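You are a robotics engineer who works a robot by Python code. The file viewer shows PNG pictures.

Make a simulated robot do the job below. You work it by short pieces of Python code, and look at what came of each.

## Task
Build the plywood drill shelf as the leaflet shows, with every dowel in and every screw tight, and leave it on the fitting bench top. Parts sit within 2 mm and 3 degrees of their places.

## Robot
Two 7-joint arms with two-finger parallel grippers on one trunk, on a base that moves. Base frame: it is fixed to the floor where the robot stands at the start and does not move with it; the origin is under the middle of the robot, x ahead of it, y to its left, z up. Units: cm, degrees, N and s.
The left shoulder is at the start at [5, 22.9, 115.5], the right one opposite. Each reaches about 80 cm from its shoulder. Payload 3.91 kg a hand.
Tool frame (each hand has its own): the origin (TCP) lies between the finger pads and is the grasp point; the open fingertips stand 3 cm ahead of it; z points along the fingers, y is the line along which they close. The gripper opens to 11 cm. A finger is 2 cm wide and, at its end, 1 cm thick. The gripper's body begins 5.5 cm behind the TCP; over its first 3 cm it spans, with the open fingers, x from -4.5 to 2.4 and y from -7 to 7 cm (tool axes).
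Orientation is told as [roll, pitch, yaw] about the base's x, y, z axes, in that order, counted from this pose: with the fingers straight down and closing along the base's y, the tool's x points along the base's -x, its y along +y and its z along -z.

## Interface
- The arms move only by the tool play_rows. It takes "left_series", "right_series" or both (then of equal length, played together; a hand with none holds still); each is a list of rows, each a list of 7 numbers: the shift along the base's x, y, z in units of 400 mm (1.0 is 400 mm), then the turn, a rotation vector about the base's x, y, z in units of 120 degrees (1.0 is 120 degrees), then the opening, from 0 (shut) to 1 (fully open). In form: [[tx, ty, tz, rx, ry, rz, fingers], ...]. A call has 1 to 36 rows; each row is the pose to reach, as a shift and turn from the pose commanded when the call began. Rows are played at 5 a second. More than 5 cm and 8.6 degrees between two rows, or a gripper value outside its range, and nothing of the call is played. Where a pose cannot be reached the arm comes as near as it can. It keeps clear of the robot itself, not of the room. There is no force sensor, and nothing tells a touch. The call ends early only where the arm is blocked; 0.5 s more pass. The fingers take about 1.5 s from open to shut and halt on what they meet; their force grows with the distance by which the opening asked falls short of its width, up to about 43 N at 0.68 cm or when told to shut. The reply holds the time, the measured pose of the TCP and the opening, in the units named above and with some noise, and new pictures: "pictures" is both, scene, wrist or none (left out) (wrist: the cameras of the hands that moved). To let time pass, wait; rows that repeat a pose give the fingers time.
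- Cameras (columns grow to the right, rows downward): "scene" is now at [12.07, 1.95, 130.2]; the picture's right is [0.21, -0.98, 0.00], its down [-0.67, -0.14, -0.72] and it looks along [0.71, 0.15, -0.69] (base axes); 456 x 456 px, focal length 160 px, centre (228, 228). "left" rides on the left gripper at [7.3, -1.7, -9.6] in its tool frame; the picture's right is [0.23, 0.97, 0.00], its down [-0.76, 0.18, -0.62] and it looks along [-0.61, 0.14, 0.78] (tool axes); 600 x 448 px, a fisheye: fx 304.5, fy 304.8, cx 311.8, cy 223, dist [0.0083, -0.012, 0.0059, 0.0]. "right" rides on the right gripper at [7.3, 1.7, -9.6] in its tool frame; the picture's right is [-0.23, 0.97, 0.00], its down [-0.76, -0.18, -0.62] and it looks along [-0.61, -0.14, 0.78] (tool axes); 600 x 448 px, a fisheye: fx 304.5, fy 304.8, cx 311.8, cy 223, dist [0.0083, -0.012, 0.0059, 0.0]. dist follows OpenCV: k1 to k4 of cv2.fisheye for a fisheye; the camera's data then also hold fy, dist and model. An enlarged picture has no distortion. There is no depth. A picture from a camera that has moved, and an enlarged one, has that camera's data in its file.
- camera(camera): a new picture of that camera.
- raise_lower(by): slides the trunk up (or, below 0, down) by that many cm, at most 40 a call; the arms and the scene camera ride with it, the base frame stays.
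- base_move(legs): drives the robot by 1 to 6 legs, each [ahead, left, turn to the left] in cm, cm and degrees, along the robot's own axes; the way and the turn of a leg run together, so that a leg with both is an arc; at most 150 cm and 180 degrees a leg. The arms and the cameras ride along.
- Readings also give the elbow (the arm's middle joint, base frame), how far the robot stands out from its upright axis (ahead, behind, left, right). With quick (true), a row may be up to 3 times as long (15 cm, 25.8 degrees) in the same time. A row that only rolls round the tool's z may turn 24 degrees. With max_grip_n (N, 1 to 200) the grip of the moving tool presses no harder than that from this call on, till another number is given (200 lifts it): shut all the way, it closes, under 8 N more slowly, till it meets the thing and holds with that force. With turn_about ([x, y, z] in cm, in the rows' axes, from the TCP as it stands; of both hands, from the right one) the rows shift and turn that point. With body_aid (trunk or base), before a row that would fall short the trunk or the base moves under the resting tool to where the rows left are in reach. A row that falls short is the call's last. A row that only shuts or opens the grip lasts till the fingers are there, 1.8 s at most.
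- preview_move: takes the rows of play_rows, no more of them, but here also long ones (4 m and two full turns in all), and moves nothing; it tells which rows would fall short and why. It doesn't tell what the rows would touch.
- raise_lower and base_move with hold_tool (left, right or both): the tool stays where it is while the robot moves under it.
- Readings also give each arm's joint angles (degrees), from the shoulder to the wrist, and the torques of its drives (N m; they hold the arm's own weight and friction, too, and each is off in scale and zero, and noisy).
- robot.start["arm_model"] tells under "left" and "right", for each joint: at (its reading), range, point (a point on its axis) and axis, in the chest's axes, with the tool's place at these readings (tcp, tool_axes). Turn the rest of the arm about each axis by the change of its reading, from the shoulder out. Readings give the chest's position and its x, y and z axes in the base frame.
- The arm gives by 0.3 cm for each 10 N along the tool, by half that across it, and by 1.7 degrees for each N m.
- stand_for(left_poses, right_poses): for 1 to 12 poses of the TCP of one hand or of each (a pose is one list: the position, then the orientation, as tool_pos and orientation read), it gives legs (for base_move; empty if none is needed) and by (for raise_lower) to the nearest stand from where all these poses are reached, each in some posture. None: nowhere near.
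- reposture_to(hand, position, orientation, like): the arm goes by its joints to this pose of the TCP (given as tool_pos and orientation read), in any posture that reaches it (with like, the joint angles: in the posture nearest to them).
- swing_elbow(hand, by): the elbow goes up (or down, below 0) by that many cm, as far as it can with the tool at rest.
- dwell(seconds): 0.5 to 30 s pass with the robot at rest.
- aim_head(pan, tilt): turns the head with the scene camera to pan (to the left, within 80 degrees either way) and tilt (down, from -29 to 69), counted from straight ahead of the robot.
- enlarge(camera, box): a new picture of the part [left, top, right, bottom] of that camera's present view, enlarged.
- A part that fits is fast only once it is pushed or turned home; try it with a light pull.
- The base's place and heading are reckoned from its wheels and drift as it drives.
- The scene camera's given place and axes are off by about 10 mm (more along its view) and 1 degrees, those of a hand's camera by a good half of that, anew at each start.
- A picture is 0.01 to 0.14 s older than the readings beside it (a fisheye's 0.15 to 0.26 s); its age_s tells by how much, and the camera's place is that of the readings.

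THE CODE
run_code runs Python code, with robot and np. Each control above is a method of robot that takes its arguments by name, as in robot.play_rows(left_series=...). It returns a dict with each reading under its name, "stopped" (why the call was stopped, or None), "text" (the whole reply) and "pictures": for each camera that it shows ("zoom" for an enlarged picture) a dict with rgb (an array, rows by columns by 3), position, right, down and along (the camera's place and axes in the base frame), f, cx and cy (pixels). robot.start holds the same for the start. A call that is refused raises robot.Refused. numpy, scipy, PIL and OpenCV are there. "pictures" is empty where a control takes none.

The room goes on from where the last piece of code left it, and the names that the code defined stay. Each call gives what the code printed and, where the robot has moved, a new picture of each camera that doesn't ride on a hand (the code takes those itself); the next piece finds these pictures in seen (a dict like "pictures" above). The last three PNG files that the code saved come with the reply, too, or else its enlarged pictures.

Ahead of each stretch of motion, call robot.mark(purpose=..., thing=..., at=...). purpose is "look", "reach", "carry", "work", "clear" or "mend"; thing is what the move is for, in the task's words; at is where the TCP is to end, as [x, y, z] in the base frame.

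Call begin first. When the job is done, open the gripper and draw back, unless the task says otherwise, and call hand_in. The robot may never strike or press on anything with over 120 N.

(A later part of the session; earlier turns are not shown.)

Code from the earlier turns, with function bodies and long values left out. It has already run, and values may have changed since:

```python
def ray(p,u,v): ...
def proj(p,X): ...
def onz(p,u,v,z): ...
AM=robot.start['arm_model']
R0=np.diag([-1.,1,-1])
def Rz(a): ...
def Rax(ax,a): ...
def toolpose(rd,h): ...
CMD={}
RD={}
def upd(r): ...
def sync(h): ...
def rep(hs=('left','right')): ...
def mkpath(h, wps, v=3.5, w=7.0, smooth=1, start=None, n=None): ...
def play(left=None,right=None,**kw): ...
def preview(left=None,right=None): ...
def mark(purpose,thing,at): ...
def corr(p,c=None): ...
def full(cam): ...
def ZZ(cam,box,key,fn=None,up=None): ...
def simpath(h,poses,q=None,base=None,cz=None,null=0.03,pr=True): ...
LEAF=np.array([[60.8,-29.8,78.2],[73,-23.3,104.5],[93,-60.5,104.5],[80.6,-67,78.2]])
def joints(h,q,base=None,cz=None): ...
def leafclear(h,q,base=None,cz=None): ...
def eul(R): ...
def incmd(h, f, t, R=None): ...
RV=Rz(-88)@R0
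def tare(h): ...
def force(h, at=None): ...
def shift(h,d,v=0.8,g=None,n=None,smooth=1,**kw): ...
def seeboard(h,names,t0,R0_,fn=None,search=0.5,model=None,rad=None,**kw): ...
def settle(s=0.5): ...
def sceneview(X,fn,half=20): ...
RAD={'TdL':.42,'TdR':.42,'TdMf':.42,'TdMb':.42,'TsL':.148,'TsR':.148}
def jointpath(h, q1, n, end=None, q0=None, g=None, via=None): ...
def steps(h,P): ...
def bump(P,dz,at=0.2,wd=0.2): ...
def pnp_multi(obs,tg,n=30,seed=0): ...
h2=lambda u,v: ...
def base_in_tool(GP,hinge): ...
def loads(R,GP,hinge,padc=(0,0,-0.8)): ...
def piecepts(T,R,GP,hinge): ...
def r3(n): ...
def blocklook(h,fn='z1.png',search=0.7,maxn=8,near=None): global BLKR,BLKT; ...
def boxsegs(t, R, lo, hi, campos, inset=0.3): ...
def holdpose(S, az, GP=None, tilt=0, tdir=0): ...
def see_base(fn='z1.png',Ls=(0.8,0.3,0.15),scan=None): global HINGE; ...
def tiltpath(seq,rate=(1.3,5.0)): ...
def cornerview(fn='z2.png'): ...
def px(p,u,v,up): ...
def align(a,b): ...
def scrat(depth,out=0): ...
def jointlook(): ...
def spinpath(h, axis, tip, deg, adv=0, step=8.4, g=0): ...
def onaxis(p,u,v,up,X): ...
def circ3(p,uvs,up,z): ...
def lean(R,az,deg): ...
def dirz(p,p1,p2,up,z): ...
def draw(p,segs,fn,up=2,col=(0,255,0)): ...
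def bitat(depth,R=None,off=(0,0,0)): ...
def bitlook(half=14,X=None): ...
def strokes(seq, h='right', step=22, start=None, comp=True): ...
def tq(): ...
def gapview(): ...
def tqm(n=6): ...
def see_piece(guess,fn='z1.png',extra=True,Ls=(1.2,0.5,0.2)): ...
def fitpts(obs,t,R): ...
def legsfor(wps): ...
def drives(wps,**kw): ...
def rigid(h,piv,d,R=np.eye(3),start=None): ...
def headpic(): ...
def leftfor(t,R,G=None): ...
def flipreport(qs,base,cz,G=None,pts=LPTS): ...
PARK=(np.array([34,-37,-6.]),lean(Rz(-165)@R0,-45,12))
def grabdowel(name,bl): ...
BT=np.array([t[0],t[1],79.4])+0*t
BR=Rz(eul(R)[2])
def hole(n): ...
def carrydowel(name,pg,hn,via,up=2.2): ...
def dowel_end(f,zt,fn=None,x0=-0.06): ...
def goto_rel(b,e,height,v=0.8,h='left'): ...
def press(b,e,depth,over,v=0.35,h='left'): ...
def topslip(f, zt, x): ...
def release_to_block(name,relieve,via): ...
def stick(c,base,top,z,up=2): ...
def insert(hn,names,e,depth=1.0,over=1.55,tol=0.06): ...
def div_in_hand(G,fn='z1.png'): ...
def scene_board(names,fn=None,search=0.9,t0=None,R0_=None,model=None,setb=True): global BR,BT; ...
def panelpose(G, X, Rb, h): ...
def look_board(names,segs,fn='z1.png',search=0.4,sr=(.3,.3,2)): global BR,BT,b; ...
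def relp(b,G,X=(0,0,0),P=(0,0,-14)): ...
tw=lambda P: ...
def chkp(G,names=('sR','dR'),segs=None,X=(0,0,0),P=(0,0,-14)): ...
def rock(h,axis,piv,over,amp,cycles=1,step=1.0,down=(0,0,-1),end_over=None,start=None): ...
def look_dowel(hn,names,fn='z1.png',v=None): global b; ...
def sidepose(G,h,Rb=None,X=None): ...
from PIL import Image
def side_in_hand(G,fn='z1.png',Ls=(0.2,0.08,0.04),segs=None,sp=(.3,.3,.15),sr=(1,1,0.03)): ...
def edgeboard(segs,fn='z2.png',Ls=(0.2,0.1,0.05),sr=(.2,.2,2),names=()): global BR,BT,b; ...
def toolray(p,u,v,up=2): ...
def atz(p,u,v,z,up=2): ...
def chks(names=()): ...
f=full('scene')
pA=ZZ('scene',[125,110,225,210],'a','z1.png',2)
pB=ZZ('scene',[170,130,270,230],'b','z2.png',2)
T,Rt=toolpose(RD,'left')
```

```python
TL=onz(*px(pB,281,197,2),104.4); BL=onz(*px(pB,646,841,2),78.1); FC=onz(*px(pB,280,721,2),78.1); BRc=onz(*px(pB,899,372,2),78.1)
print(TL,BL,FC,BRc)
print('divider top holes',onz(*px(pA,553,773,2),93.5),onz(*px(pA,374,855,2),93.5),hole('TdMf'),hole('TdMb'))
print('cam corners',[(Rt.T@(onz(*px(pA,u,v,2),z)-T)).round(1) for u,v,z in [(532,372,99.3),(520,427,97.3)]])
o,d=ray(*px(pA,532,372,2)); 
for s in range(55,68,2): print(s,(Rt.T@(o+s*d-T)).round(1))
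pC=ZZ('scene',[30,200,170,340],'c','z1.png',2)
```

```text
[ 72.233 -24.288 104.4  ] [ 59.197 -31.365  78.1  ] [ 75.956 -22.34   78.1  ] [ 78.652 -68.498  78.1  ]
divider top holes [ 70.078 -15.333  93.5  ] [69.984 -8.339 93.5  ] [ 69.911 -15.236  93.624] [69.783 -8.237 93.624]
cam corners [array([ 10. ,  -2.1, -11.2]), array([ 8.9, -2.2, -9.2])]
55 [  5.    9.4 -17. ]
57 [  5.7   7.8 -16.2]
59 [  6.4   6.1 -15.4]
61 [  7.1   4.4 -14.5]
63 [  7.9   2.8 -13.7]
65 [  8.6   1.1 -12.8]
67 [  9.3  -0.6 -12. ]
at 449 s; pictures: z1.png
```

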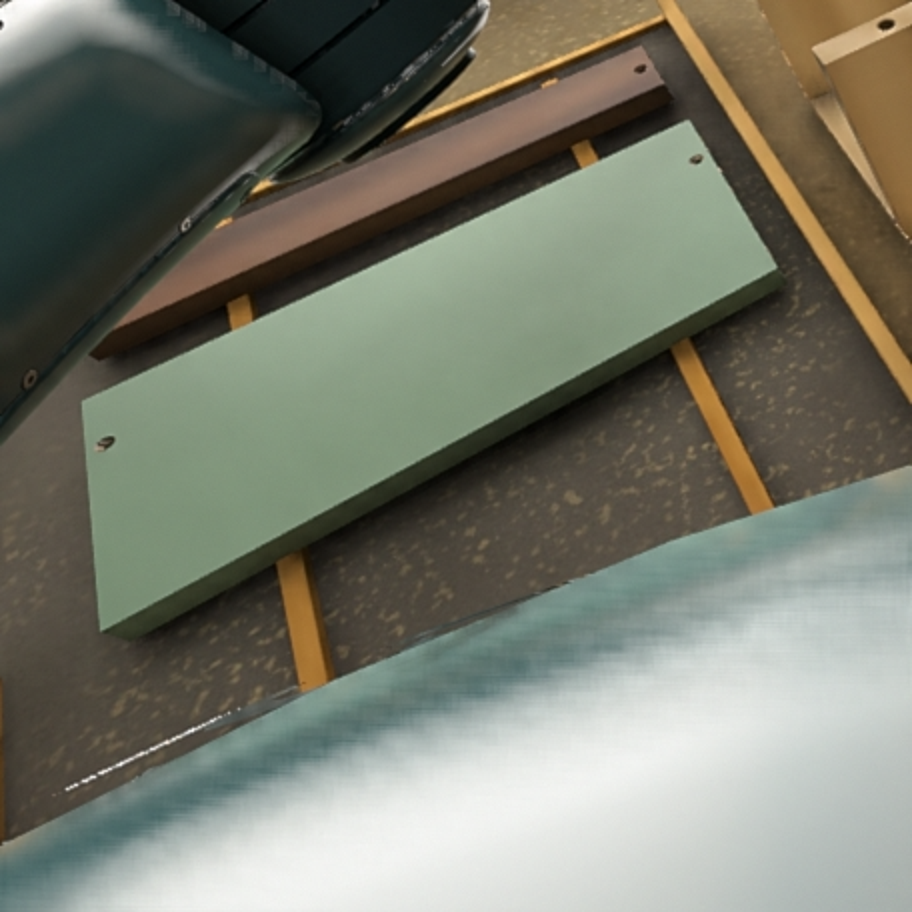

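```python
LEAF=np.array([BL,TL,TL+BRc-BL,BRc]); LEAFP=np.array([LEAF[0]+(LEAF[1]-LEAF[0])*a+(LEAF[3]-LEAF[0])*b_ for a in np.linspace(0,1,30) for b_ in np.linspace(0,1,40)])
BT=np.array([69.8,-11.75,79.5]); BR=Rz(91.1)
AX=-BR[:,1]   # long axis, about +x
G1=(np.array([-2.7,0,14-5.55]),np.array([[-1,0,0],[0,1,0],[0,0,-1.]]))
G2=(np.array([-7+5.55,0,3.5]),np.array([[0,0,1],[0,1,0],[-1,0,0.]]))
print(np.linalg.det(G1[1]),np.linalg.det(G2[1]))
CORN=np.array([[x,y,z] for x in(-7,7) for y in(-15,15) for z in(-1.5,14)],float); CEN=np.array([0,0,6.25])
ZB=78.0
def ppose(th,yc,lift,xc=69.8,Rb=None):
    R=Rax(-(BR if Rb is None else Rb)[:,1],-th)@(BR if Rb is None else Rb); z=ZB+lift-((CORN-CEN)@R.T)[:,2].min(); return np.array([xc,yc,z])-R@CEN,R
def hand(P,G): return P[0]+P[1]@G[0],P[1]@G[1]
for base,cz in [((19.5,6.3,-37),115.6),((20,3,-15),115.6),((20.5,0,10),115.6),((20.5,0,25),115.6),((20.5,0,25),120)]:
    print(base,cz); q=np.array(RD['left_joint angles'])
    ps=[hand(ppose(th,-11.75,0),G1) for th in (0,20,45,70,90)]+[hand(ppose(th,-11.75,0),G2) for th in (150,120,90,110,135,160,180)]
    ps[5]=(ps[4][0]+[0,-1,0],ps[5][1]); ps[6]=(ps[4][0]+[0,-2,0],ps[6][1])
    simpath('left',ps,q=q,base=base,cz=cz)
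```

```text
1.0 1.0
(19.5, 6.3, -37) 115.6
left [ 69.9 -14.4  88. ] [  57.   22.  -54.   80.   55. -104.  172.] e 0.00 0.0 elbow [ 64.  14. 101.]
left [ 69.8 -13.5  90.7] [ 47.  30. -41.  96.  56. -93. 171.] e 0.00 0.0 elbow [63. 20. 98.]
left [ 69.8 -12.1  91.9] [ 28.  33. -23. 107.  59. -74. 161.] e 0.00 0.0 elbow [58. 26. 93.]
left [ 69.8 -10.6  90.5] [  9.  31. -10. 106.  77. -51. 136.] e 0.00 0.0 elbow [52. 30. 89.]
left [69.8 -9.6 87.7] [  2.  20.  -1.  95. 105. -49.  98.] e 0.00 0.0 elbow [46. 28. 87.]
left [ 69.8 -10.6  87.7] [ 12.  33. -15. 105.  69. -55. 144.] e 0.00 0.0 elbow [53. 30. 90.]
left [ 69.8 -11.6  87.7] [ 31.  28. -26. 102.  51. -87. 162.] e 0.00 0.0 elbow [58. 23. 93.]
left [ 69.9 -14.5  86.4] [  50.   16.  -42.   79.   42. -109.  165.] e 0.00 0.0 elbow [61. 13. 97.]
left [ 69.8 -13.8  89.5] [  40.   21.  -29.   95.   46. -100.  164.] e 0.00 0.0 elbow [60. 18. 94.]
left [ 69.8 -12.7  91.4] [ 24.  23. -14. 106.  53. -82. 155.] e 0.00 0.0 elbow [55. 23. 90.]
left [ 69.8 -11.3  90.8] [  9.  21.  -3. 106.  71. -59. 134.] e 0.00 0.0 elbow [49. 27. 87.]
left [ 69.8 -10.3  88.5] [  3.  16.   1.  96.  99. -52. 101.] e 0.00 0.0 elbow [45. 26. 86.]
(20, 3, -15) 115.6
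left [ 69.9 -14.4  88. ] [ 67.  -3. -66.  58.  57. -97. 160.] e 0.00 0.0 elbow [ 58.  13. 104.]
left [ 69.8 -13.5  90.7] [ 60.   9. -57.  77.  60. -88. 161.] e 0.00 0.0 elbow [ 58.  20. 101.]
left [ 69.8 -12.1  91.9] [ 46.  17. -45.  90.  65. -71. 153.] e 0.00 0.0 elbow [55. 26. 96.]
left [ 69.8 -10.6  90.5] [ 31.  20. -35.  90.  83. -52. 128.] e 0.00 0.0 elbow [49. 29. 91.]
left [69.8 -9.6 87.7] [ 21.  12. -24.  78. 106. -54.  94.] e 0.00 0.0 elbow [44. 26. 88.]
left [ 69.8 -10.6  87.7] [ 35.  21. -41.  89.  76. -55. 136.] e 0.00 0.0 elbow [51. 29. 92.]
left [ 69.8 -11.6  87.7] [ 50.  14. -51.  84.  59. -79. 156.] e 0.00 0.0 elbow [56. 24. 97.]
left [ 69.9 -14.5  86.4] [ 64.  -4. -64.  56.  53. -97. 158.] e 0.00 0.0 elbow [ 57.  13. 103.]
left [ 69.8 -13.8  89.5] [ 57.   7. -55.  76.  56. -88. 159.] e 0.00 0.0 elbow [ 57.  19. 100.]
left [ 69.8 -12.7  91.4] [ 44.  15. -43.  89.  62. -72. 151.] e 0.00 0.0 elbow [54. 24. 95.]
left [ 69.8 -11.3  90.8] [ 31.  18. -33.  89.  81. -54. 129.] e 0.00 0.0 elbow [49. 28. 91.]
left [ 69.8 -10.3  88.5] [ 21.  11. -24.  79. 105. -54.  96.] e 0.00 0.0 elbow [45. 26. 88.]
(20.5, 0, 10) 115.6
left [ 69.9 -14.4  88. ] [ 76. -23. -81.  19.  69. -85. 139.] e 17.34 15.5 elbow [ 50.  14. 109.]
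left [ 69.8 -13.5  90.7] [ 71. -20. -73.  47.  73. -78. 144.] e 0.00 0.0 elbow [ 50.  16. 107.]
left [ 69.8 -12.1  91.9] [ 61.  -6. -64.  64.  80. -65. 137.] e 0.00 0.0 elbow [ 49.  23. 101.]
left [ 69.8 -10.6  90.5] [ 47.  -2. -53.  64.  96. -57. 112.] e 0.00 0.0 elbow [45. 25. 95.]
left [69.8 -9.6 87.7] [ 38.  -8. -39.  49. 110. -64.  84.] e 0.00 0.0 elbow [42. 21. 93.]
left [ 69.8 -10.6  87.7] [ 49.  -3. -58.  62.  89. -58. 118.] e 0.00 0.0 elbow [46. 24. 96.]
left [ 69.8 -11.6  87.7] [ 64. -11. -70.  56.  74. -71. 140.] e 0.00 0.0 elbow [ 50.  20. 103.]
left [ 69.9 -14.5  86.4] [ 74. -23. -83.  17.  70. -83. 138.] e 18.13 16.1 elbow [ 50.  14. 108.]
left [ 69.8 -13.8  89.5] [ 71. -21. -74.  45.  73. -77. 143.] e 0.00 0.0 elbow [ 50.  15. 107.]
left [ 69.8 -12.7  91.4] [ 60.  -7. -64.  62.  80. -65. 136.] e 0.00 0.0 elbow [ 49.  22. 101.]
left [ 69.8 -11.3  90.8] [ 47.  -3. -53.  63.  96. -56. 113.] e 0.00 0.0 elbow [45. 24. 96.]
left [ 69.8 -10.3  88.5] [ 38.  -9. -40.  50. 110. -63.  85.] e 0.00 0.0 elbow [42. 21. 93.]
(20.5, 0, 25) 115.6
left [ 69.9 -14.4  88. ] [ 74. -23. -85.  21.  70. -87. 138.] e 30.43 27.5 elbow [ 45.  22. 108.]
left [ 69.8 -13.5  90.7] [ 76. -23. -85.  39.  87. -74. 137.] e 13.22 11.2 elbow [ 46.  22. 109.]
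left [ 69.8 -12.1  91.9] [ 70. -23. -78.  38. 100. -62. 120.] e 5.50 4.6 elbow [ 45.  21. 107.]
left [ 69.8 -10.6  90.5] [ 56. -23. -61.  36. 107. -61.  96.] e 0.77 0.6 elbow [ 42.  20. 101.]
left [69.8 -9.6 87.7] [ 53. -23. -44.  10. 118. -74.  67.] e 9.32 8.1 elbow [ 42.  21. 100.]
left [ 69.8 -10.6  87.7] [ 58. -23. -66.  34. 102. -61. 101.] e 2.49 2.1 elbow [ 43.  20. 101.]
left [ 69.8 -11.6  87.7] [ 71. -23. -84.  32.  92. -66. 125.] e 11.70 9.9 elbow [ 45.  21. 107.]
left [ 69.9 -14.5  86.4] [ 73. -23. -89.  35.  72. -87. 145.] e 23.00 20.4 elbow [ 45.  21. 107.]
left [ 69.8 -13.8  89.5] [ 75. -23. -85.  25.  87. -73. 130.] e 21.69 19.0 elbow [ 46.  22. 109.]
left [ 69.8 -12.7  91.4] [ 70. -23. -79.  36. 101. -61. 119.] e 6.74 5.7 elbow [ 45.  21. 106.]
left [ 69.8 -11.3  90.8] [ 57. -23. -63.  35. 110. -60.  96.] e 1.65 1.4 elbow [ 43.  20. 101.]
left [ 69.8 -10.3  88.5] [ 54. -23. -48.   9. 122. -73.  67.] e 10.36 9.0 elbow [ 42.  21. 100.]
(20.5, 0, 25) 120
left [ 69.9 -14.4  88. ] [ 67. -23. -85.  19.  63. -84. 136.] e 31.72 28.0 elbow [ 44.  21. 109.]
left [ 69.8 -13.5  90.7] [ 70. -23. -85.  38.  81. -72. 136.] e 13.48 11.2 elbow [ 45.  21. 111.]
left [ 69.8 -12.1  91.9] [ 65. -23. -78.  32.  99. -60. 114.] e 7.72 6.4 elbow [ 44.  21. 109.]
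left [ 69.8 -10.6  90.5] [ 55. -23. -64.  23. 114. -62.  85.] e 5.54 4.5 elbow [ 42.  20. 105.]
left [69.8 -9.6 87.7] [ 45. -21. -48.  20. 118. -70.  68.] e 5.95 7.1 elbow [ 40.  21. 101.]
left [ 69.8 -10.6  87.7] [ 56. -23. -68.  21. 107. -60.  90.] e 7.53 6.1 elbow [ 43.  20. 105.]
left [ 69.8 -11.6  87.7] [ 65. -23. -83.  22.  89. -64. 118.] e 16.98 14.2 elbow [ 44.  21. 109.]
left [ 69.9 -14.5  86.4] [ 66. -23. -89.  33.  66. -85. 143.] e 24.10 21.0 elbow [ 44.  21. 109.]
left [ 69.8 -13.8  89.5] [ 69. -23. -84.  21.  81. -70. 127.] e 23.31 19.9 elbow [ 45.  21. 110.]
left [ 69.8 -12.7  91.4] [ 65. -23. -79.  31.  99. -60. 113.] e 9.06 7.5 elbow [ 44.  21. 109.]
left [ 69.8 -11.3  90.8] [ 56. -23. -65.  22. 115. -61.  85.] e 6.49 5.3 elbow [ 42.  20. 105.]
left [ 69.8 -10.3  88.5] [ 46. -22. -47.  19. 118. -70.  68.] e 6.04 6.7 elbow [ 40.  20. 101.]
at 449 s; pictures: none, as the robot has not moved
```

```python
for base,cz in [((22.8,-14,0),120),((22.5,-11,4),120),((22.8,-14,0),116)]:
    print('=====',base,cz); q=np.array(RD['left_joint angles'])
    ps=[hand(ppose(th,-11.75,0),G1) for th in (0,45,90)]+[hand(ppose(th,-11,0,xc=68.5),G2) for th in (90,135,180)]
    o=simpath('left',ps,q=q,base=base,cz=cz)
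    print('screw left'); simpath('left',[(np.array([82.7,-14,z]),Rz(90)@R0) for z in (102,97)],q=o[0][0],base=base,cz=cz)
    print('block'); simpath('left',[(np.array([54,38,z]),Rz(90)@R0) for z in (92,85)],q=o[0][0],base=base,cz=cz)
    print('right'); o=simpath('right',[(np.array([82.7,-14,z]),Rz(20)@R0) for z in (112,108.6,105)],q=[90,20,-90,60,-80,90,0],base=base,cz=cz); print('leaf',leafclear('right',o[-1][0],base,cz))
print(R0,RV,AM['right']['range'])
```

```text
===== (22.8, -14, 0) 120
left [ 69.9 -14.4  88. ] [ 59.   8. -70.  78.  56. -97. 154.] e 0.00 0.0 elbow [ 55.  11. 104.]
left [ 69.8 -12.1  91.9] [ 42.  27. -49.  93.  79. -70. 135.] e 0.00 0.0 elbow [ 48.  21. 100.]
left [69.8 -9.6 87.7] [ 22.  17. -26.  69. 116. -72.  83.] e 0.00 0.0 elbow [41. 17. 93.]
left [ 68.6 -13.7  86.4] [ 55.  10. -69.  81.  54. -97. 154.] e 0.00 0.0 elbow [ 54.  12. 103.]
left [ 68.5 -11.9  91.4] [ 40.  28. -48.  96.  78. -70. 136.] e 0.00 0.0 elbow [47. 22. 99.]
left [68.5 -9.6 88.5] [ 20.  19. -26.  74. 116. -71.  85.] e 0.00 0.0 elbow [40. 18. 93.]
screw left
left [ 82.7 -14.  102. ] [ 83.  -8. -65.  34.  65. -99. 128.] e 0.00 0.0 elbow [ 58.   3. 117.]
left [ 82.7 -14.   97. ] [ 79.  -8. -67.  33.  63. -94. 128.] e 0.00 0.0 elbow [ 58.   3. 115.]
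block
left [54 38 92] [ 33. 100. -57. 105.  92. -65.  98.] e 0.00 0.0 elbow [ 27.  40. 124.]
left [54 38 85] [ 26.  93. -59. 100.  87. -57.  99.] e 0.00 0.0 elbow [ 29.  40. 120.]
right
right [ 82.7 -14.  112. ] [ 101.  -10.  -89.   24.  -84.  100. -165.] e 0.00 0.0 elbow [ 57. -29. 126.]
right [ 82.7 -14.  108.6] [  98.   -8.  -91.   30.  -84.   96. -162.] e 0.00 0.0 elbow [ 58. -31. 124.]
right [ 82.7 -14.  105. ] [  95.   -6.  -93.   33.  -85.   92. -161.] e 0.00 0.0 elbow [ 58. -32. 123.]
leaf 17.810563662308567
===== (22.5, -11, 4) 120
left [ 69.9 -14.4  88. ] [ 61.  -3. -72.  67.  56. -95. 151.] e 0.00 0.0 elbow [ 53.  11. 106.]
left [ 69.8 -12.1  91.9] [ 46.  17. -52.  86.  76. -70. 134.] e 0.00 0.0 elbow [ 48.  21. 100.]
left [69.8 -9.6 87.7] [ 27.  10. -30.  62. 113. -72.  82.] e 0.00 0.0 elbow [41. 17. 93.]
left [ 68.6 -13.7  86.4] [ 58.  -1. -73.  71.  54. -94. 152.] e 0.00 0.0 elbow [ 53.  12. 104.]
left [ 68.5 -11.9  91.4] [ 44.  18. -53.  89.  76. -70. 136.] e 0.00 0.0 elbow [47. 22. 99.]
left [68.5 -9.6 88.5] [ 25.  12. -31.  68. 114. -70.  85.] e 0.00 0.0 elbow [40. 18. 93.]
screw left
left [ 82.7 -14.  102. ] [ 90. -23. -62.   2.  61. -91. 116.] e 5.66 5.1 elbow [ 55.   0. 121.]
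left [ 82.7 -14.   97. ] [ 85. -23. -61.   2.  58. -86. 116.] e 5.80 5.1 elbow [ 55.   0. 119.]
block
left [54 38 92] [ 37.  90. -54. 108.  85. -74. 104.] e 0.00 0.0 elbow [ 26.  43. 119.]
left [54 38 85] [ 31.  84. -57. 102.  79. -66. 105.] e 0.00 0.0 elbow [ 27.  43. 116.]
right
right [ 82.7 -14.  112. ] [ 101.    6.  -90.   44.  -83.   99. -158.] e 0.00 0.0 elbow [ 60. -33. 126.]
right [ 82.7 -14.  108.6] [  99.    7.  -93.   47.  -82.   95. -156.] e 0.00 0.0 elbow [ 60. -33. 125.]
right [ 82.7 -14.  105. ] [  96.    8.  -94.   49.  -83.   91. -155.] e 0.00 0.0 elbow [ 60. -34. 123.]
leaf 17.810588554176427
===== (22.8, -14, 0) 116
left [ 69.9 -14.4  88. ] [  63.    9.  -70.   81.   61. -100.  156.] e 0.00 0.0 elbow [ 56.  12. 103.]
left [ 69.8 -12.1  91.9] [ 47.  28. -50.  96.  82. -72. 140.] e 0.00 0.0 elbow [49. 22. 98.]
left [69.8 -9.6 87.7] [ 23.  20. -27.  77. 117. -69.  90.] e 0.00 0.0 elbow [41. 19. 90.]
left [ 68.6 -13.7  86.4] [ 62.  11. -72.  85.  61. -98. 158.] e 0.00 0.0 elbow [ 55.  13. 102.]
left [ 68.5 -11.9  91.4] [ 46.  30. -51.  99.  82. -70. 141.] e 0.00 0.0 elbow [49. 23. 98.]
left [68.5 -9.6 88.5] [ 21.  22. -28.  82. 118. -67.  92.] e 0.00 0.0 elbow [40. 20. 90.]
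screw left
left [ 82.7 -14.  102. ] [  88.   -8.  -66.   32.   68. -101.  128.] e 0.00 0.0 elbow [ 58.   3. 116.]
left [ 82.7 -14.   97. ] [ 83.  -7. -68.  34.  67. -97. 129.] e 0.00 0.0 elbow [ 58.   3. 113.]
block
left [54 38 92] [ 39. 102. -56. 107.  95. -71.  97.] e 0.00 0.0 elbow [ 26.  40. 121.]
left [54 38 85] [ 32.  97. -60. 103.  89. -62.  98.] e 0.00 0.0 elbow [ 28.  40. 118.]
right
right [ 82.7 -14.  112. ] [ 105.  -18.  -87.    8.  -86.  104. -172.] e 0.11 1.3 elbow [ 56. -25. 124.]
right [ 82.7 -14.  108.6] [ 102.  -11.  -89.   23.  -84.  100. -166.] e 0.00 0.0 elbow [ 57. -29. 122.]
right [ 82.7 -14.  105. ] [  99.   -8.  -91.   29.  -84.   96. -162.] e 0.00 0.0 elbow [ 58. -31. 120.]
leaf 17.810560247269684
[[-1.  0.  0.]
 [ 0.  1.  0.]
 [ 0.  0. -1.]] [[-0.035  0.999  0.   ]
 [ 0.999  0.035  0.   ]
 [ 0.     0.    -1.   ]] [[-66.0, 170.0], [-23.0, 147.0], [-147.0, 147.0], [2.0, 144.0], [-164.0, 164.0], [-115.0, 115.0], [-172.0, 172.0]]
at 449 s; pictures: none, as the robot has not moved
```

```python
p0,Rc,_=CMD['left']
mark('clear','second side panel',p0+[-2,1.5,11])
play(left=mkpath('left',[(p0,None,0.33),(p0+[0,0,9.5],None,None),(p0+[-2,1.5,11],None,0.4)],v=3.0))
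mark('reach','shelf (divider)',[69.9,-13,99])
upd(robot.raise_lower(by=4.4)); sync('left'); sync('right')
r=drives([(22.8,-14,0)]); print(r['stopped']); rep()
upd(robot.aim_head(pan=0,tilt=45))
sceneview(np.array([70,-12,88]),'z1.png',half=50)
```

```text
stopped in leg 1: the robot was blocked (the scanner: something stands in the base's way); the commanded pose is now the measured one
t 458.6 stopped stopped in leg 1: the robot was blocked (the scanner: something stands in the base's way); the commanded pose is now the measured one base [22.12, -11.12, -3.9] chest z 119.79
left [ 84.65   6.42 103.07] [0.1, -0.1, 124.2] w 4.46 err [0. 0. 0.] [0. 0. 0.] 
    q [78.6, 22.4, -58.0, 54.1, 64.5, -105.3, 153.6] elbow [58.54, 19.4, 114.79]
right [ 53.59 -50.8  113.9 ] [10.4, 5.6, -168.3] w 2.67 err [0. 0. 0.] [0. 0. 0.] 
    q [135.1, 82.0, -110.6, 126.0, -82.9, 105.8, 26.9] elbow [28.1, -65.47, 123.44]
at 460 s; pictures: scene, z1.png
```

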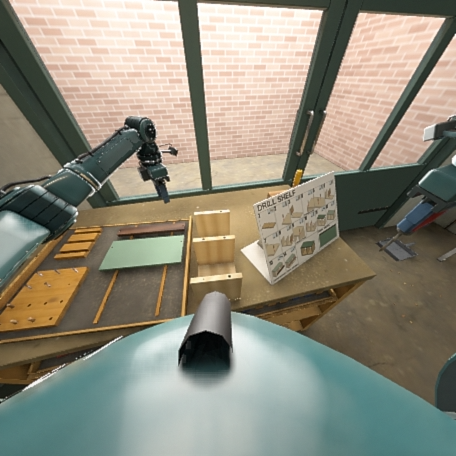

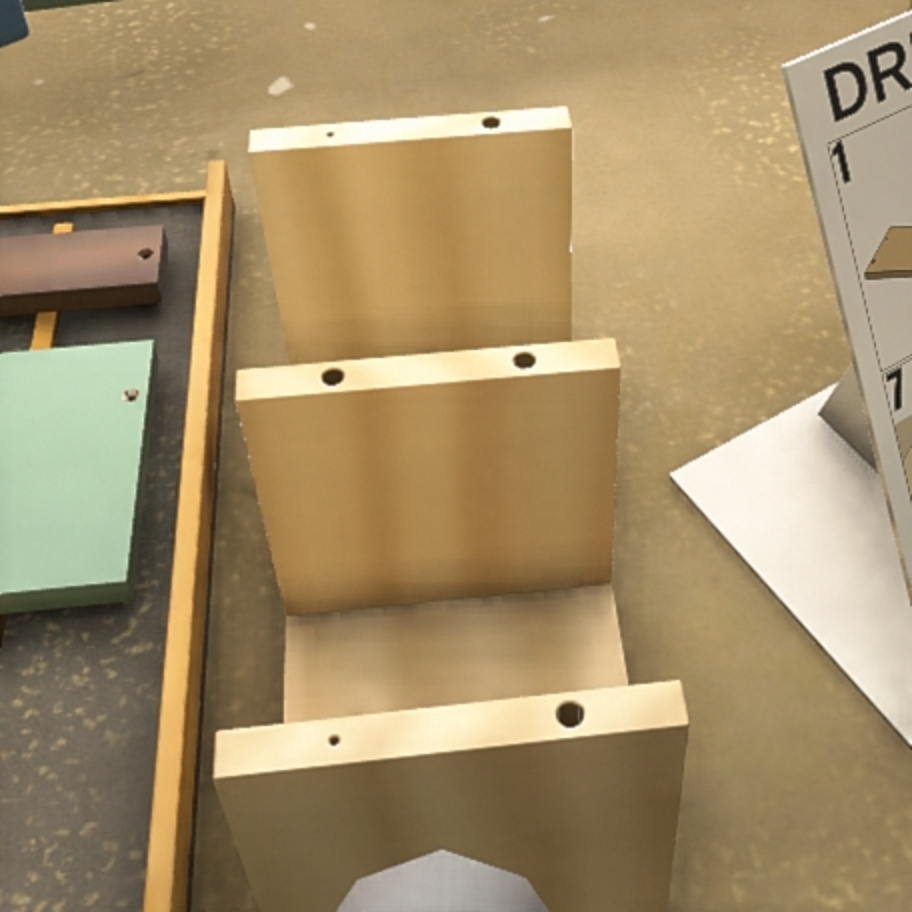

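```python
print(RAD)
r=scene_board(['TdL','TsL','TdMf','TdMb','TdR','TsR'],fn='z1.png',search=1.2); print(BT,eul(BR))
p=sceneview(np.array([72,-24,95]),'z2.png',half=50)
print(RD['text'][-1500:] if 'text' in RD else RD.keys())
```

```text
{'TdL': 0.42, 'TdR': 0.42, 'TdMf': 0.42, 'TdMb': 0.42, 'TsL': 0.148, 'TsR': 0.148}
scene board [ 69.77 -10.93  79.44] [ 0.1   -0.008 91.897] res 0.048
[ 69.772 -10.93   79.442] [ 0.     0.    91.897]
time: 459.6
left_tool_pos: [84.65, 6.42, 103.07]
left_orientation: [0.1, -0.1, 124.2]
left_width: 4.46
left_joint angles: [78.6, 22.4, -58.0, 54.1, 64.5, -105.3, 153.6]
left_joint torques: [15.69, 0.5, 4.63, 2.26, 0.01, -0.05, -0.15]
left_elbow: [58.54, 19.4, 114.79]
right_tool_pos: [53.59, -50.8, 113.9]
right_orientation: [10.4, 5.6, -168.3]
right_width: 2.67
right_joint angles: [135.1, 82.0, -110.6, 126.0, -82.9, 105.8, 26.9]
right_joint torques: [5.66, -4.83, 7.28, -0.28, -0.21, -0.03, 0.06]
right_elbow: [28.1, -65.47, 123.44]
trunk travel left (down, up): [-41.8, 8.5]
robot x, y, heading: [22.12, -11.12, -3.9]
stands out: [69.6, 29.5, 40.4, 59.8]
chest position: [22.24, -11.42, 119.79]
chest axes: [[0.9974, -0.0716, 0.0], [0.0716, 0.9974, 0.0001], [0.0, -0.0001, 1.0]]
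head pan, tilt: [0.0, 45.1]
at 460 s; pictures: z1.png, z2.png
```

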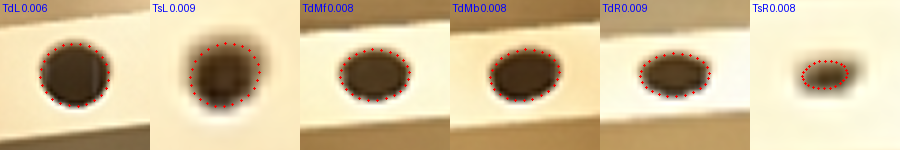

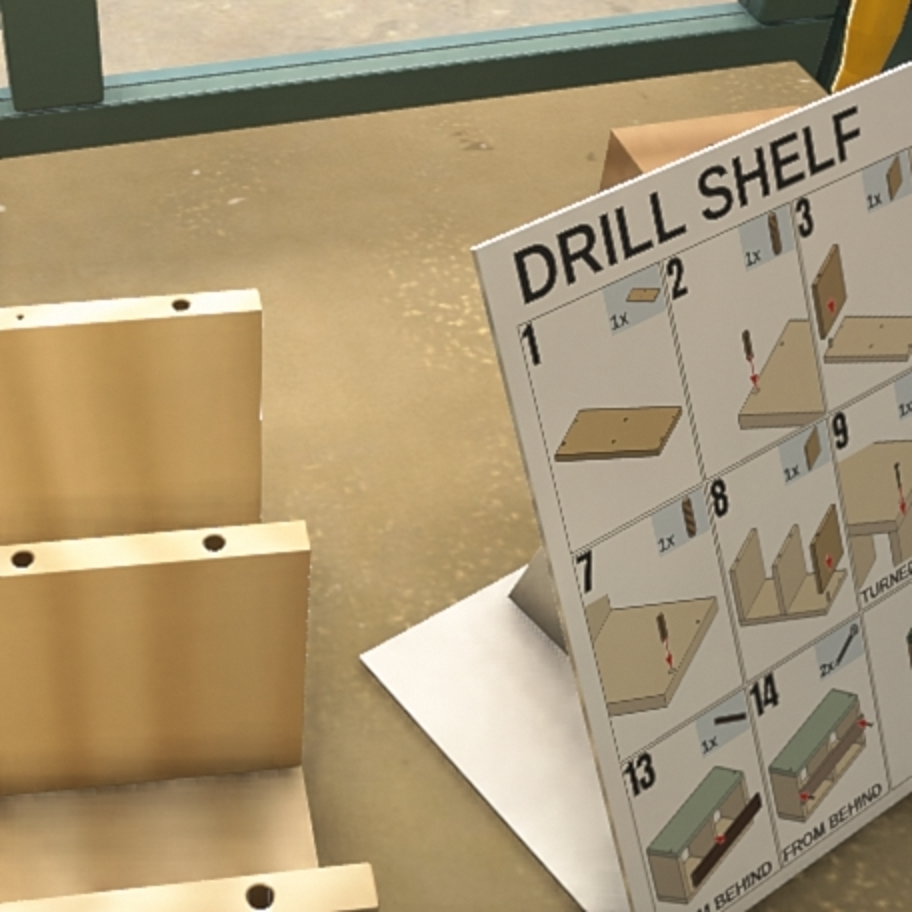

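```python
TL=onz(*px(p,472,248,2),104.4); FC=onz(*px(p,360,657,2),78.1); print('leaflet corner',TL,'foot',FC)
dl=TL-LEAF[1]; LEAF=LEAF+dl; LEAFP=LEAFP+dl
pr=sceneview(np.array([70,-12,88]),'z1.png',half=50)
print('rim outer top',onz(*px(pr,224,161,2),81.5),onz(*px(pr,190,850,2),81.5),'green corner',onz(*px(pr,129,581,2),81.0),onz(*px(pr,155,341,2),81.0))
Ph,Rh=hand((BT,BR),(np.array([-0.8,0,19.5]),G1[1]))
path=mkpath('left',[(Ph,Rh,0.36)],v=3.5,w=7)
print(preview(left=path))
mark('reach','shelf (divider)',hand((BT,BR),G1)[0])
play(left=path); settle(); rep(('left',))
t,R,e,fits,f=seeboard('left',['TdMf','TdMb','TdR','TsR','TdL','TsL'],BT,BR,'z2.png',search=0.8,prior_tilt=0.2,rad=RAD); print(t,eul(R),e,[x['name'] for x in fits])
Image.fromarray(f['rgb']).save('z3.png')
```

```text
leaflet corner [ 72.453 -23.364 104.4  ] foot [ 76.06  -21.469  78.1  ]
rim outer top [97.087  0.622 81.5  ] [58.055 -1.294 81.5  ] green corner [70.202  2.518 81.   ] [84.135  3.014 81.   ]
every row is in reach
t 462.2 stopped None base [22.12, -11.12, -3.9] chest z 120.03
left [ 69.99 -11.85  99.  ] [-0.2, -0.2, 92.3] w 4.06 err [ 0.19 -0.12  0.06] [ 0.21 -0.19  0.4 ] 
    q [67.6, 12.9, -63.0, 86.8, 65.5, -108.9, 160.8] elbow [57.98, 14.09, 109.01]
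dropped ['TdMb', 'TdR', 'TdL']
[ 69.715 -10.888  79.328] [-0.04  -0.146 91.889] 0.0064645688705514915 ['TdMf', 'TsR', 'TsL']
at 462 s; pictures: scene, z1.png, z2.png, z3.png
```

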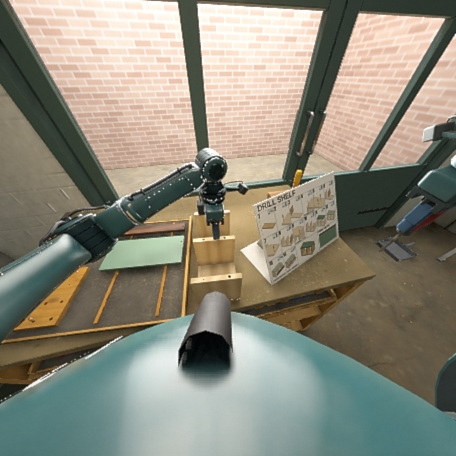

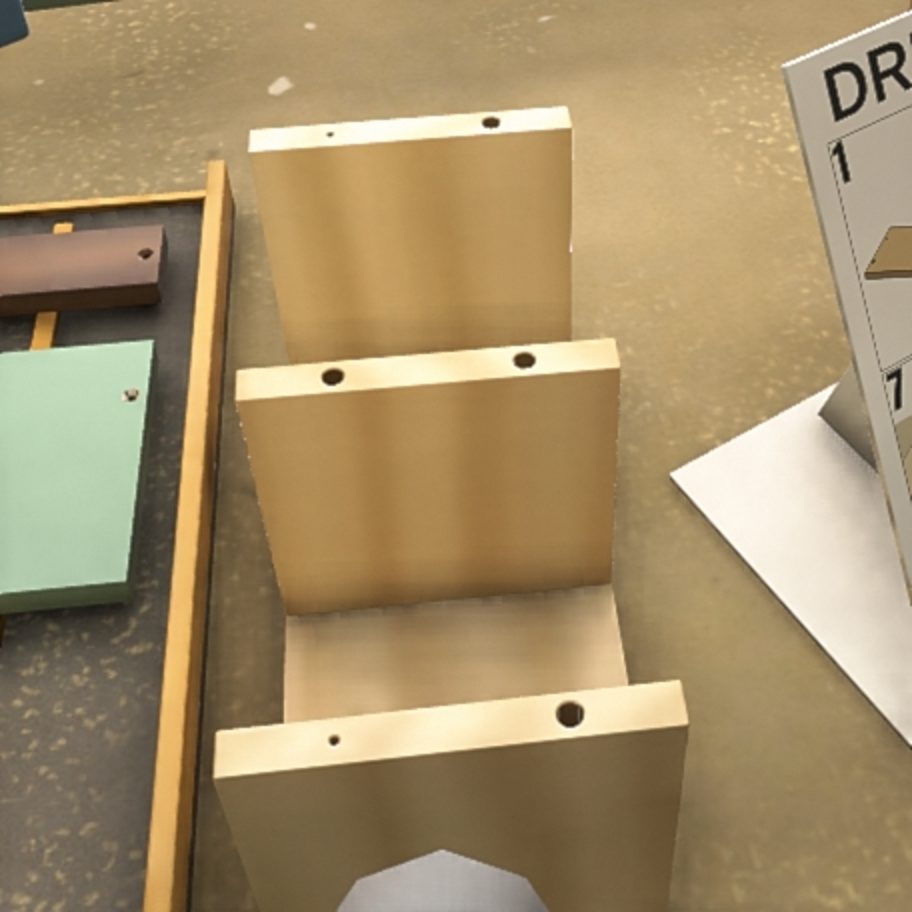

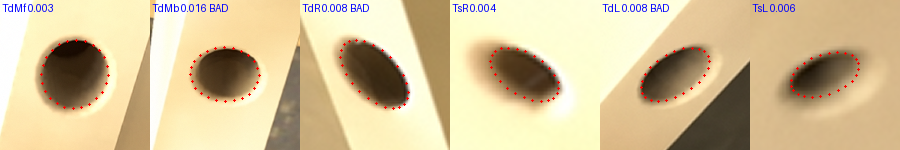

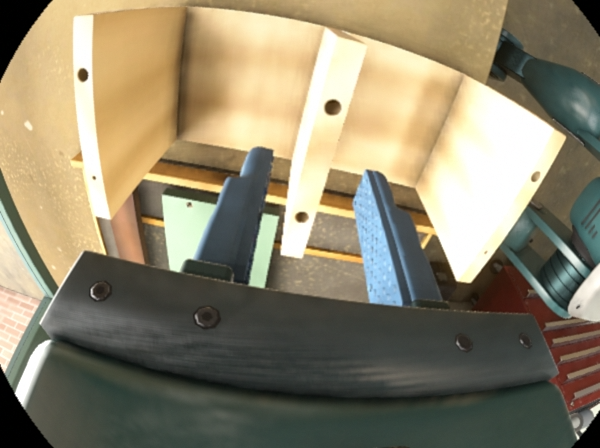

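```python
tc,Rc_=incmd('left',f,t,R); print(tc,eul(Rc_))
PC=(tc,Rz(eul(Rc_)[2]))
Pg,Rg=hand(PC,G1); Pm,_=hand(PC,(np.array([-1.0,0,12.0]),G1[1]))
print(Pm,Pg); tare('left')
path=mkpath('left',[(Pm,Rg,0.3,2.5),(Pg+[0,0,0.5],Rg,0.28,1.2),(Pg+[0,0,-0.2],Rg,0.26,0.5)])
play(left=path); settle(); rep(('left',)); print(force('left'))
sceneview(np.array([71,-20,97]),'z1.png',half=30)
```

```text
[ 69.47  -10.897  79.336] [ 0.154  0.007 91.59 ]
[ 69.498 -11.897  91.336] [ 69.545 -13.596  87.786]
t 464.8 stopped None base [22.12, -11.12, -3.9] chest z 119.76
left [ 69.63 -13.54  88.07] [-0.3, 0.2, 91.9] w 2.88 err [0.08 0.06 0.48] [-0.19 -0.31  0.31] 
    q [59.1, 10.9, -69.7, 79.9, 57.4, -96.4, 157.5] elbow [55.93, 13.17, 104.76]
[  0.409  -5.31  -11.306]
at 465 s; pictures: scene, z1.png
```

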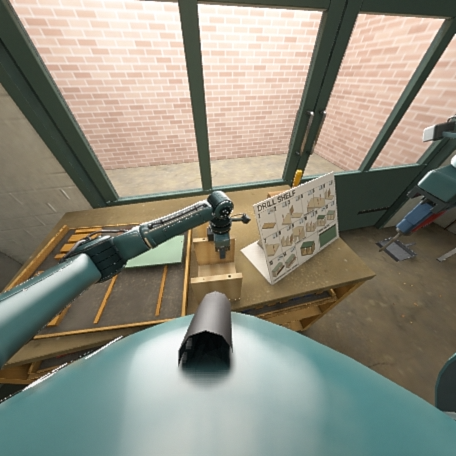

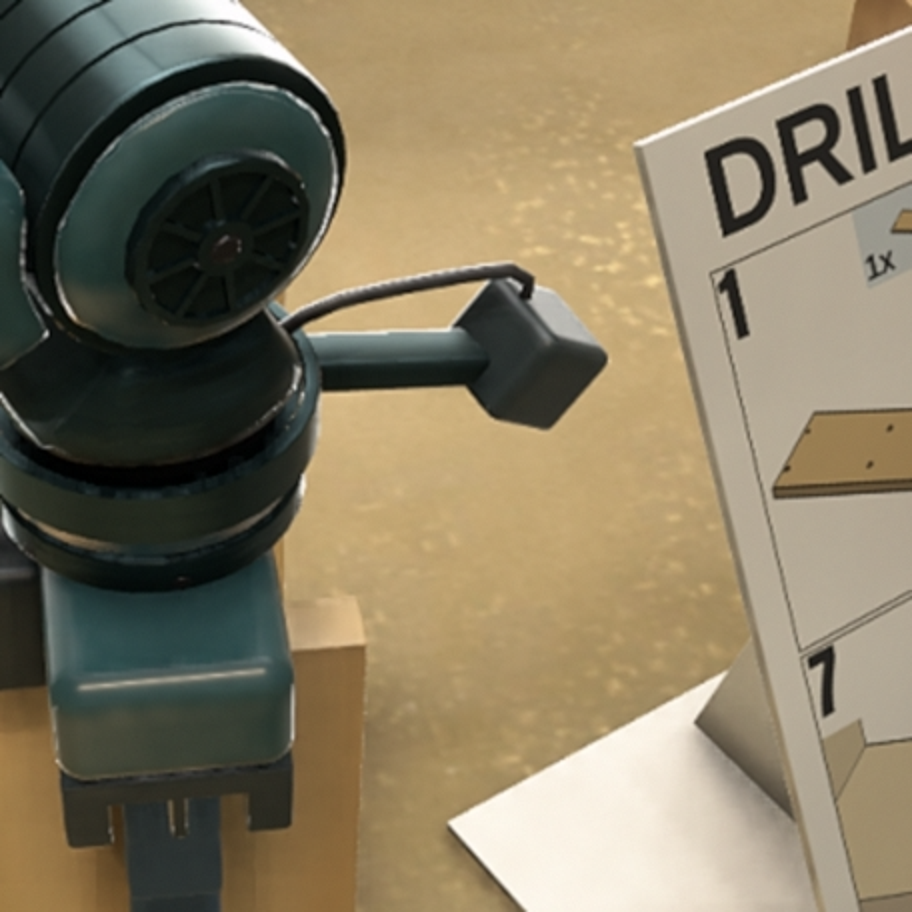

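```python
G1=(np.array([-2.7,0,8.6]),G1[1]); ZB=77.97
p0,Rc,_=CMD['left']; mark('carry','shelf (turn over)',hand(ppose(90,-11.3,0,68.4,PC[1]),G1)[0])
play(left=[[p0+[0,0,0.15],Rc,0.0]]*4); settle(); print(RD['left_width'])
f0=full('left'); Image.fromarray(f0['rgb']).save('z1.png')
shift('left',[0,0,1.9],v=0.7); settle(); rep(('left',)); print(force('left'))
f1=full('left'); Image.fromarray(f1['rgb']).save('z2.png')
path=[list(hand(ppose(th,-10.9-0.4*th/90,1.7,69.55-1.15*th/90,PC[1]),G1))+[0] for th in np.linspace(5,90,18)]
print(preview(left=path)); print(path[0][0],CMD['left'][0])
```

```text
1.5
t 468.1 stopped None base [22.12, -11.12, -3.9] chest z 119.73
left [ 69.72 -13.51  89.7 ] [-0.3, 0.0, 91.9] w 1.5 err [0.17 0.09 0.06] [ 0.01 -0.3   0.31] 
    q [60.8, 11.2, -69.6, 81.6, 59.1, -98.2, 158.9] elbow [56.4, 13.22, 105.55]
[-1.149  0.235  8.571]
every row is in reach
[ 69.555 -13.406  90.577] [ 69.545 -13.596  89.636]
at 468 s; pictures: scene, z1.png, z2.png
```

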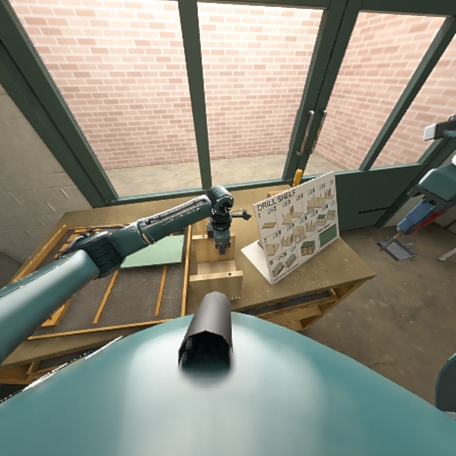

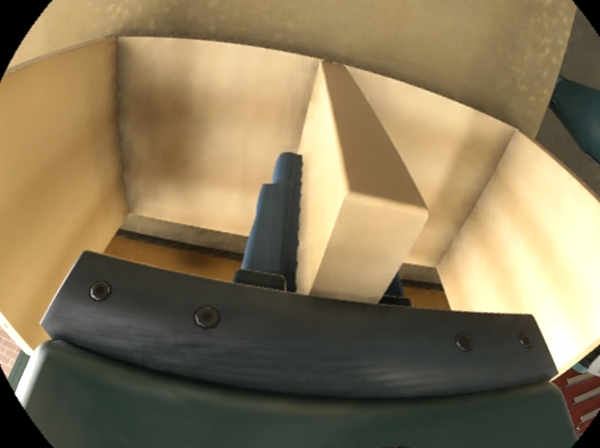

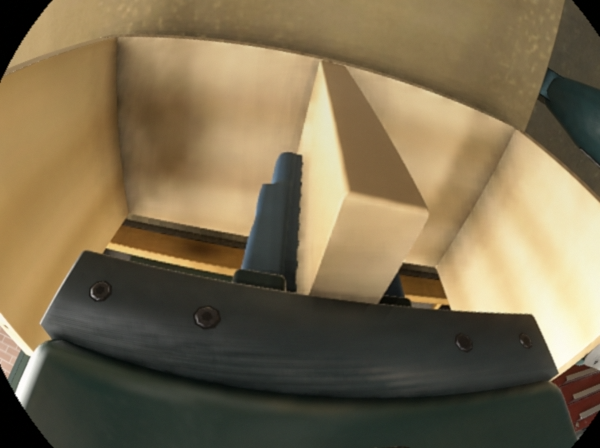

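```python
def ease(n): s=np.arange(1,n+1)/n; return 0.5*s+0.5*(3*s*s-2*s**3)
path=[list(hand(ppose(90*s,-10.9-0.4*s,1.55-0.55*s,69.55-1.15*s,PC[1]),G1))+[0] for s in ease(21)]
play(left=path); settle(); rep(('left',)); print(force('left'))
f2=full('left'); Image.fromarray(f2['rgb']).save('z1.png'); sceneview(np.array([69,-5,85]),'z2.png',half=60)
```

```text
t 473.3 stopped None base [22.12, -11.12, -3.9] chest z 119.68
left [68.4  -8.86 88.55] [64.2, 89.7, 156.0] w 1.5 err [ 0.07  0.09 -0.12] [0.12 0.27 0.21] 
    q [17.3, 21.2, -25.3, 78.0, 117.7, -65.8, 86.0] elbow [40.01, 20.77, 92.52]
[-5.938  0.469 12.017]
at 473 s; pictures: scene, z1.png, z2.png
```

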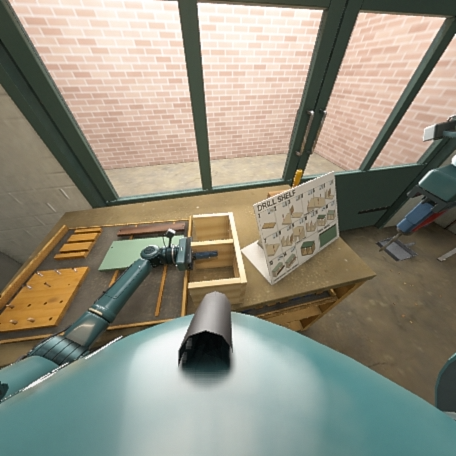

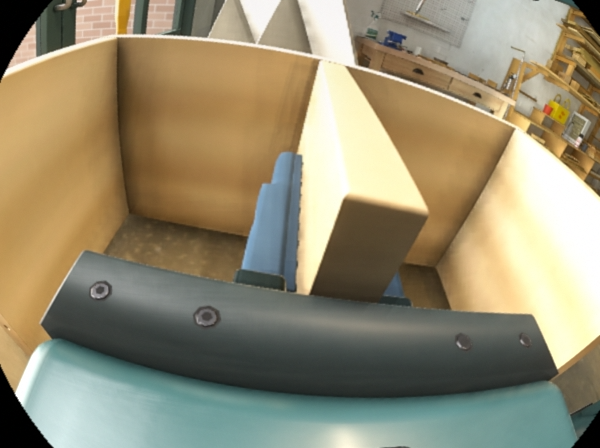

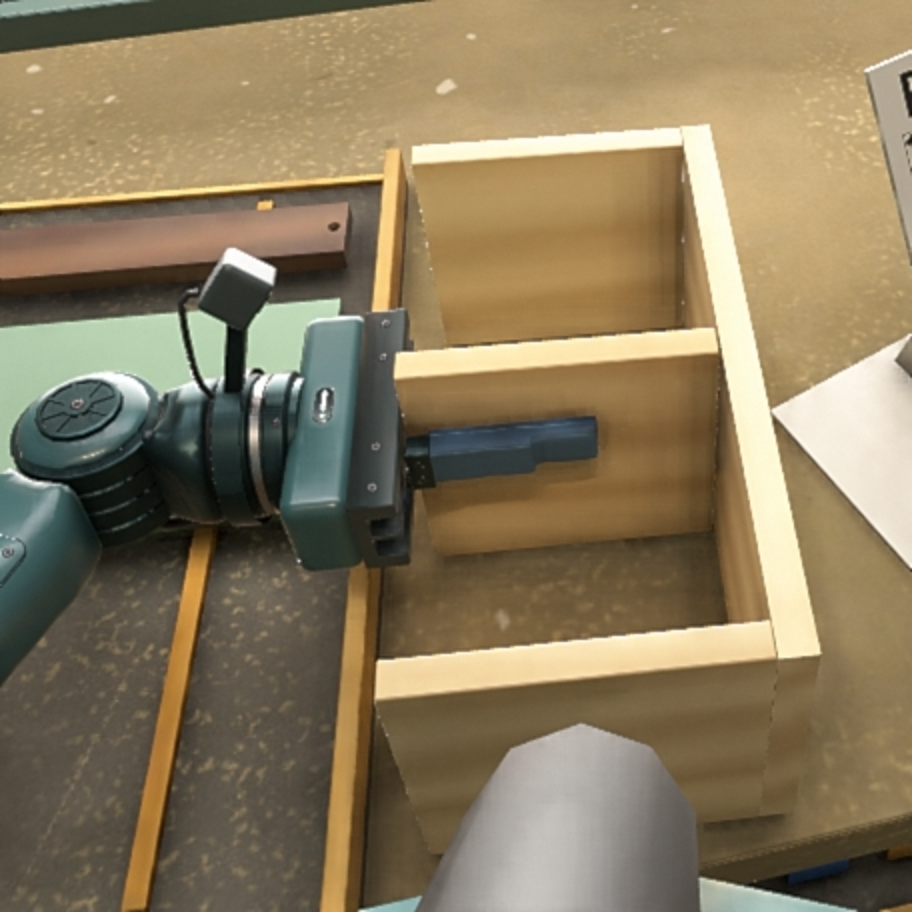

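```python
P90=ppose(90,-11.3,0,68.4,PC[1]); Pd,Rd=hand(P90,G1)
play(left=mkpath('left',[(Pd+[0,0,-0.05],Rd,0)],v=0.35)); settle(); rep(('left',)); print(force('left'))
G2=(np.array([-7+5.4,0,4.5]),G2[1])
def round_corner(P,rev=False,n=20,g=0.3):
    # hand poses from grip G1 to grip G2, fingers astride the divider, palm 1 cm clear of its corner
    C=np.array([-7,0,14.]); out=[]
    for s in ease(n):
        s_=1-s if rev else s; ph=90*min(s_/0.85,1); R=Rax([0,1,0],-ph)@G1[1]
        l=np.interp(s_,[0,0.45,0.75,1],[-(7+G1[0][0]),0.5,5,14-G2[0][2]]); c=1.0*min(1,s_/0.1,(1-s_)/0.1)
        out.append([P[0]+P[1]@(C+(5.4-c)*R[:,2]+l*R[:,0]),P[1]@R,g])
    return out
path=round_corner(P90); print(np.abs(path[-1][1]-hand(P90,G2)[1]).max(),path[-1][0],hand(P90,G2)[0]); print([np.round(x[0],1).tolist() for x in path[::2]])
print(preview(left=path))
```

```text
t 475.1 stopped None base [22.12, -11.12, -3.9] chest z 119.68
left [68.43 -8.77 87.6 ] [90.4, 89.9, -177.9] w 1.5 err [ 0.1   0.18 -0.02] [-0.    0.1   0.11] 
    q [17.2, 20.5, -25.2, 75.8, 117.9, -66.7, 83.9] elbow [39.83, 20.11, 92.53]
[-5.942  1.187 11.294]
2.220446049250313e-16 [ 68.449 -13.049  86.57 ] [ 68.449 -13.049  86.57 ]
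[[68.3, -8.4, 87.7], [68.3, -7.3, 88.0], [68.3, -6.9, 88.4], [68.3, -6.7, 88.8], [68.3, -6.9, 89.0], [68.3, -7.7, 89.3], [68.3, -8.7, 89.0], [68.4, -9.8, 88.2], [68.4, -11.2, 87.6], [68.4, -12.5, 86.9]]
every row is in reach
at 475 s; pictures: scene
```

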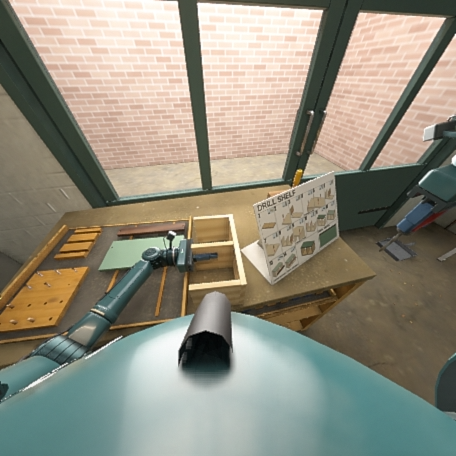

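```python
shift('left',[0,0,-0.45],v=0.25); settle(); rep(('left',)); print(force('left'),RD['left_joint torques'])
```

```text
t 476.4 stopped None base [22.12, -11.12, -3.9] chest z 119.69
left [68.44 -8.84 87.48] [-179.6, 89.7, -88.0] w 1.5 err [0.11 0.11 0.31] [-0.3  -0.01  0.01] 
    q [17.3, 20.2, -25.1, 75.2, 118.1, -67.0, 83.4] elbow [39.87, 20.14, 92.18]
[-4.97  -0.866  0.416] [8.2, 0.61, 2.37, 4.83, 1.02, 0.12, -0.1]
at 476 s; pictures: scene
```

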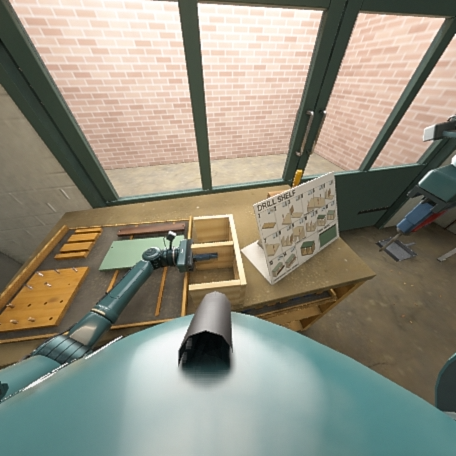

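```python
p0,Rc,_=CMD['left']; mark('reach','shelf (divider)',hand(P90,G2)[0])
path=[[p0+[0,0,0.1],Rc,0.15],[p0+[0,0,0.2],Rc,0.28]]+round_corner(P90,n=18)
path[-1][0]=path[-1][0]+[0,0,-0.1]
play(left=path); settle(); rep(('left',)); print(force('left'))
f2=full('left'); Image.fromarray(f2['rgb']).save('z1.png'); sceneview(np.array([69,-15,92]),'z2.png',half=45)
```

```text
t 481.4 stopped None base [22.12, -11.12, -3.9] chest z 119.69
left [ 68.41 -12.97  86.44] [-0.2, 0.0, 91.7] w 3.33 err [-0.04  0.08 -0.03] [ 0.01 -0.2   0.11] 
    q [56.2, 12.1, -69.5, 82.6, 55.5, -96.2, 158.2] elbow [55.19, 13.8, 103.26]
[-1.373 -1.41  -0.781]
at 481 s; pictures: scene, z1.png, z2.png
```

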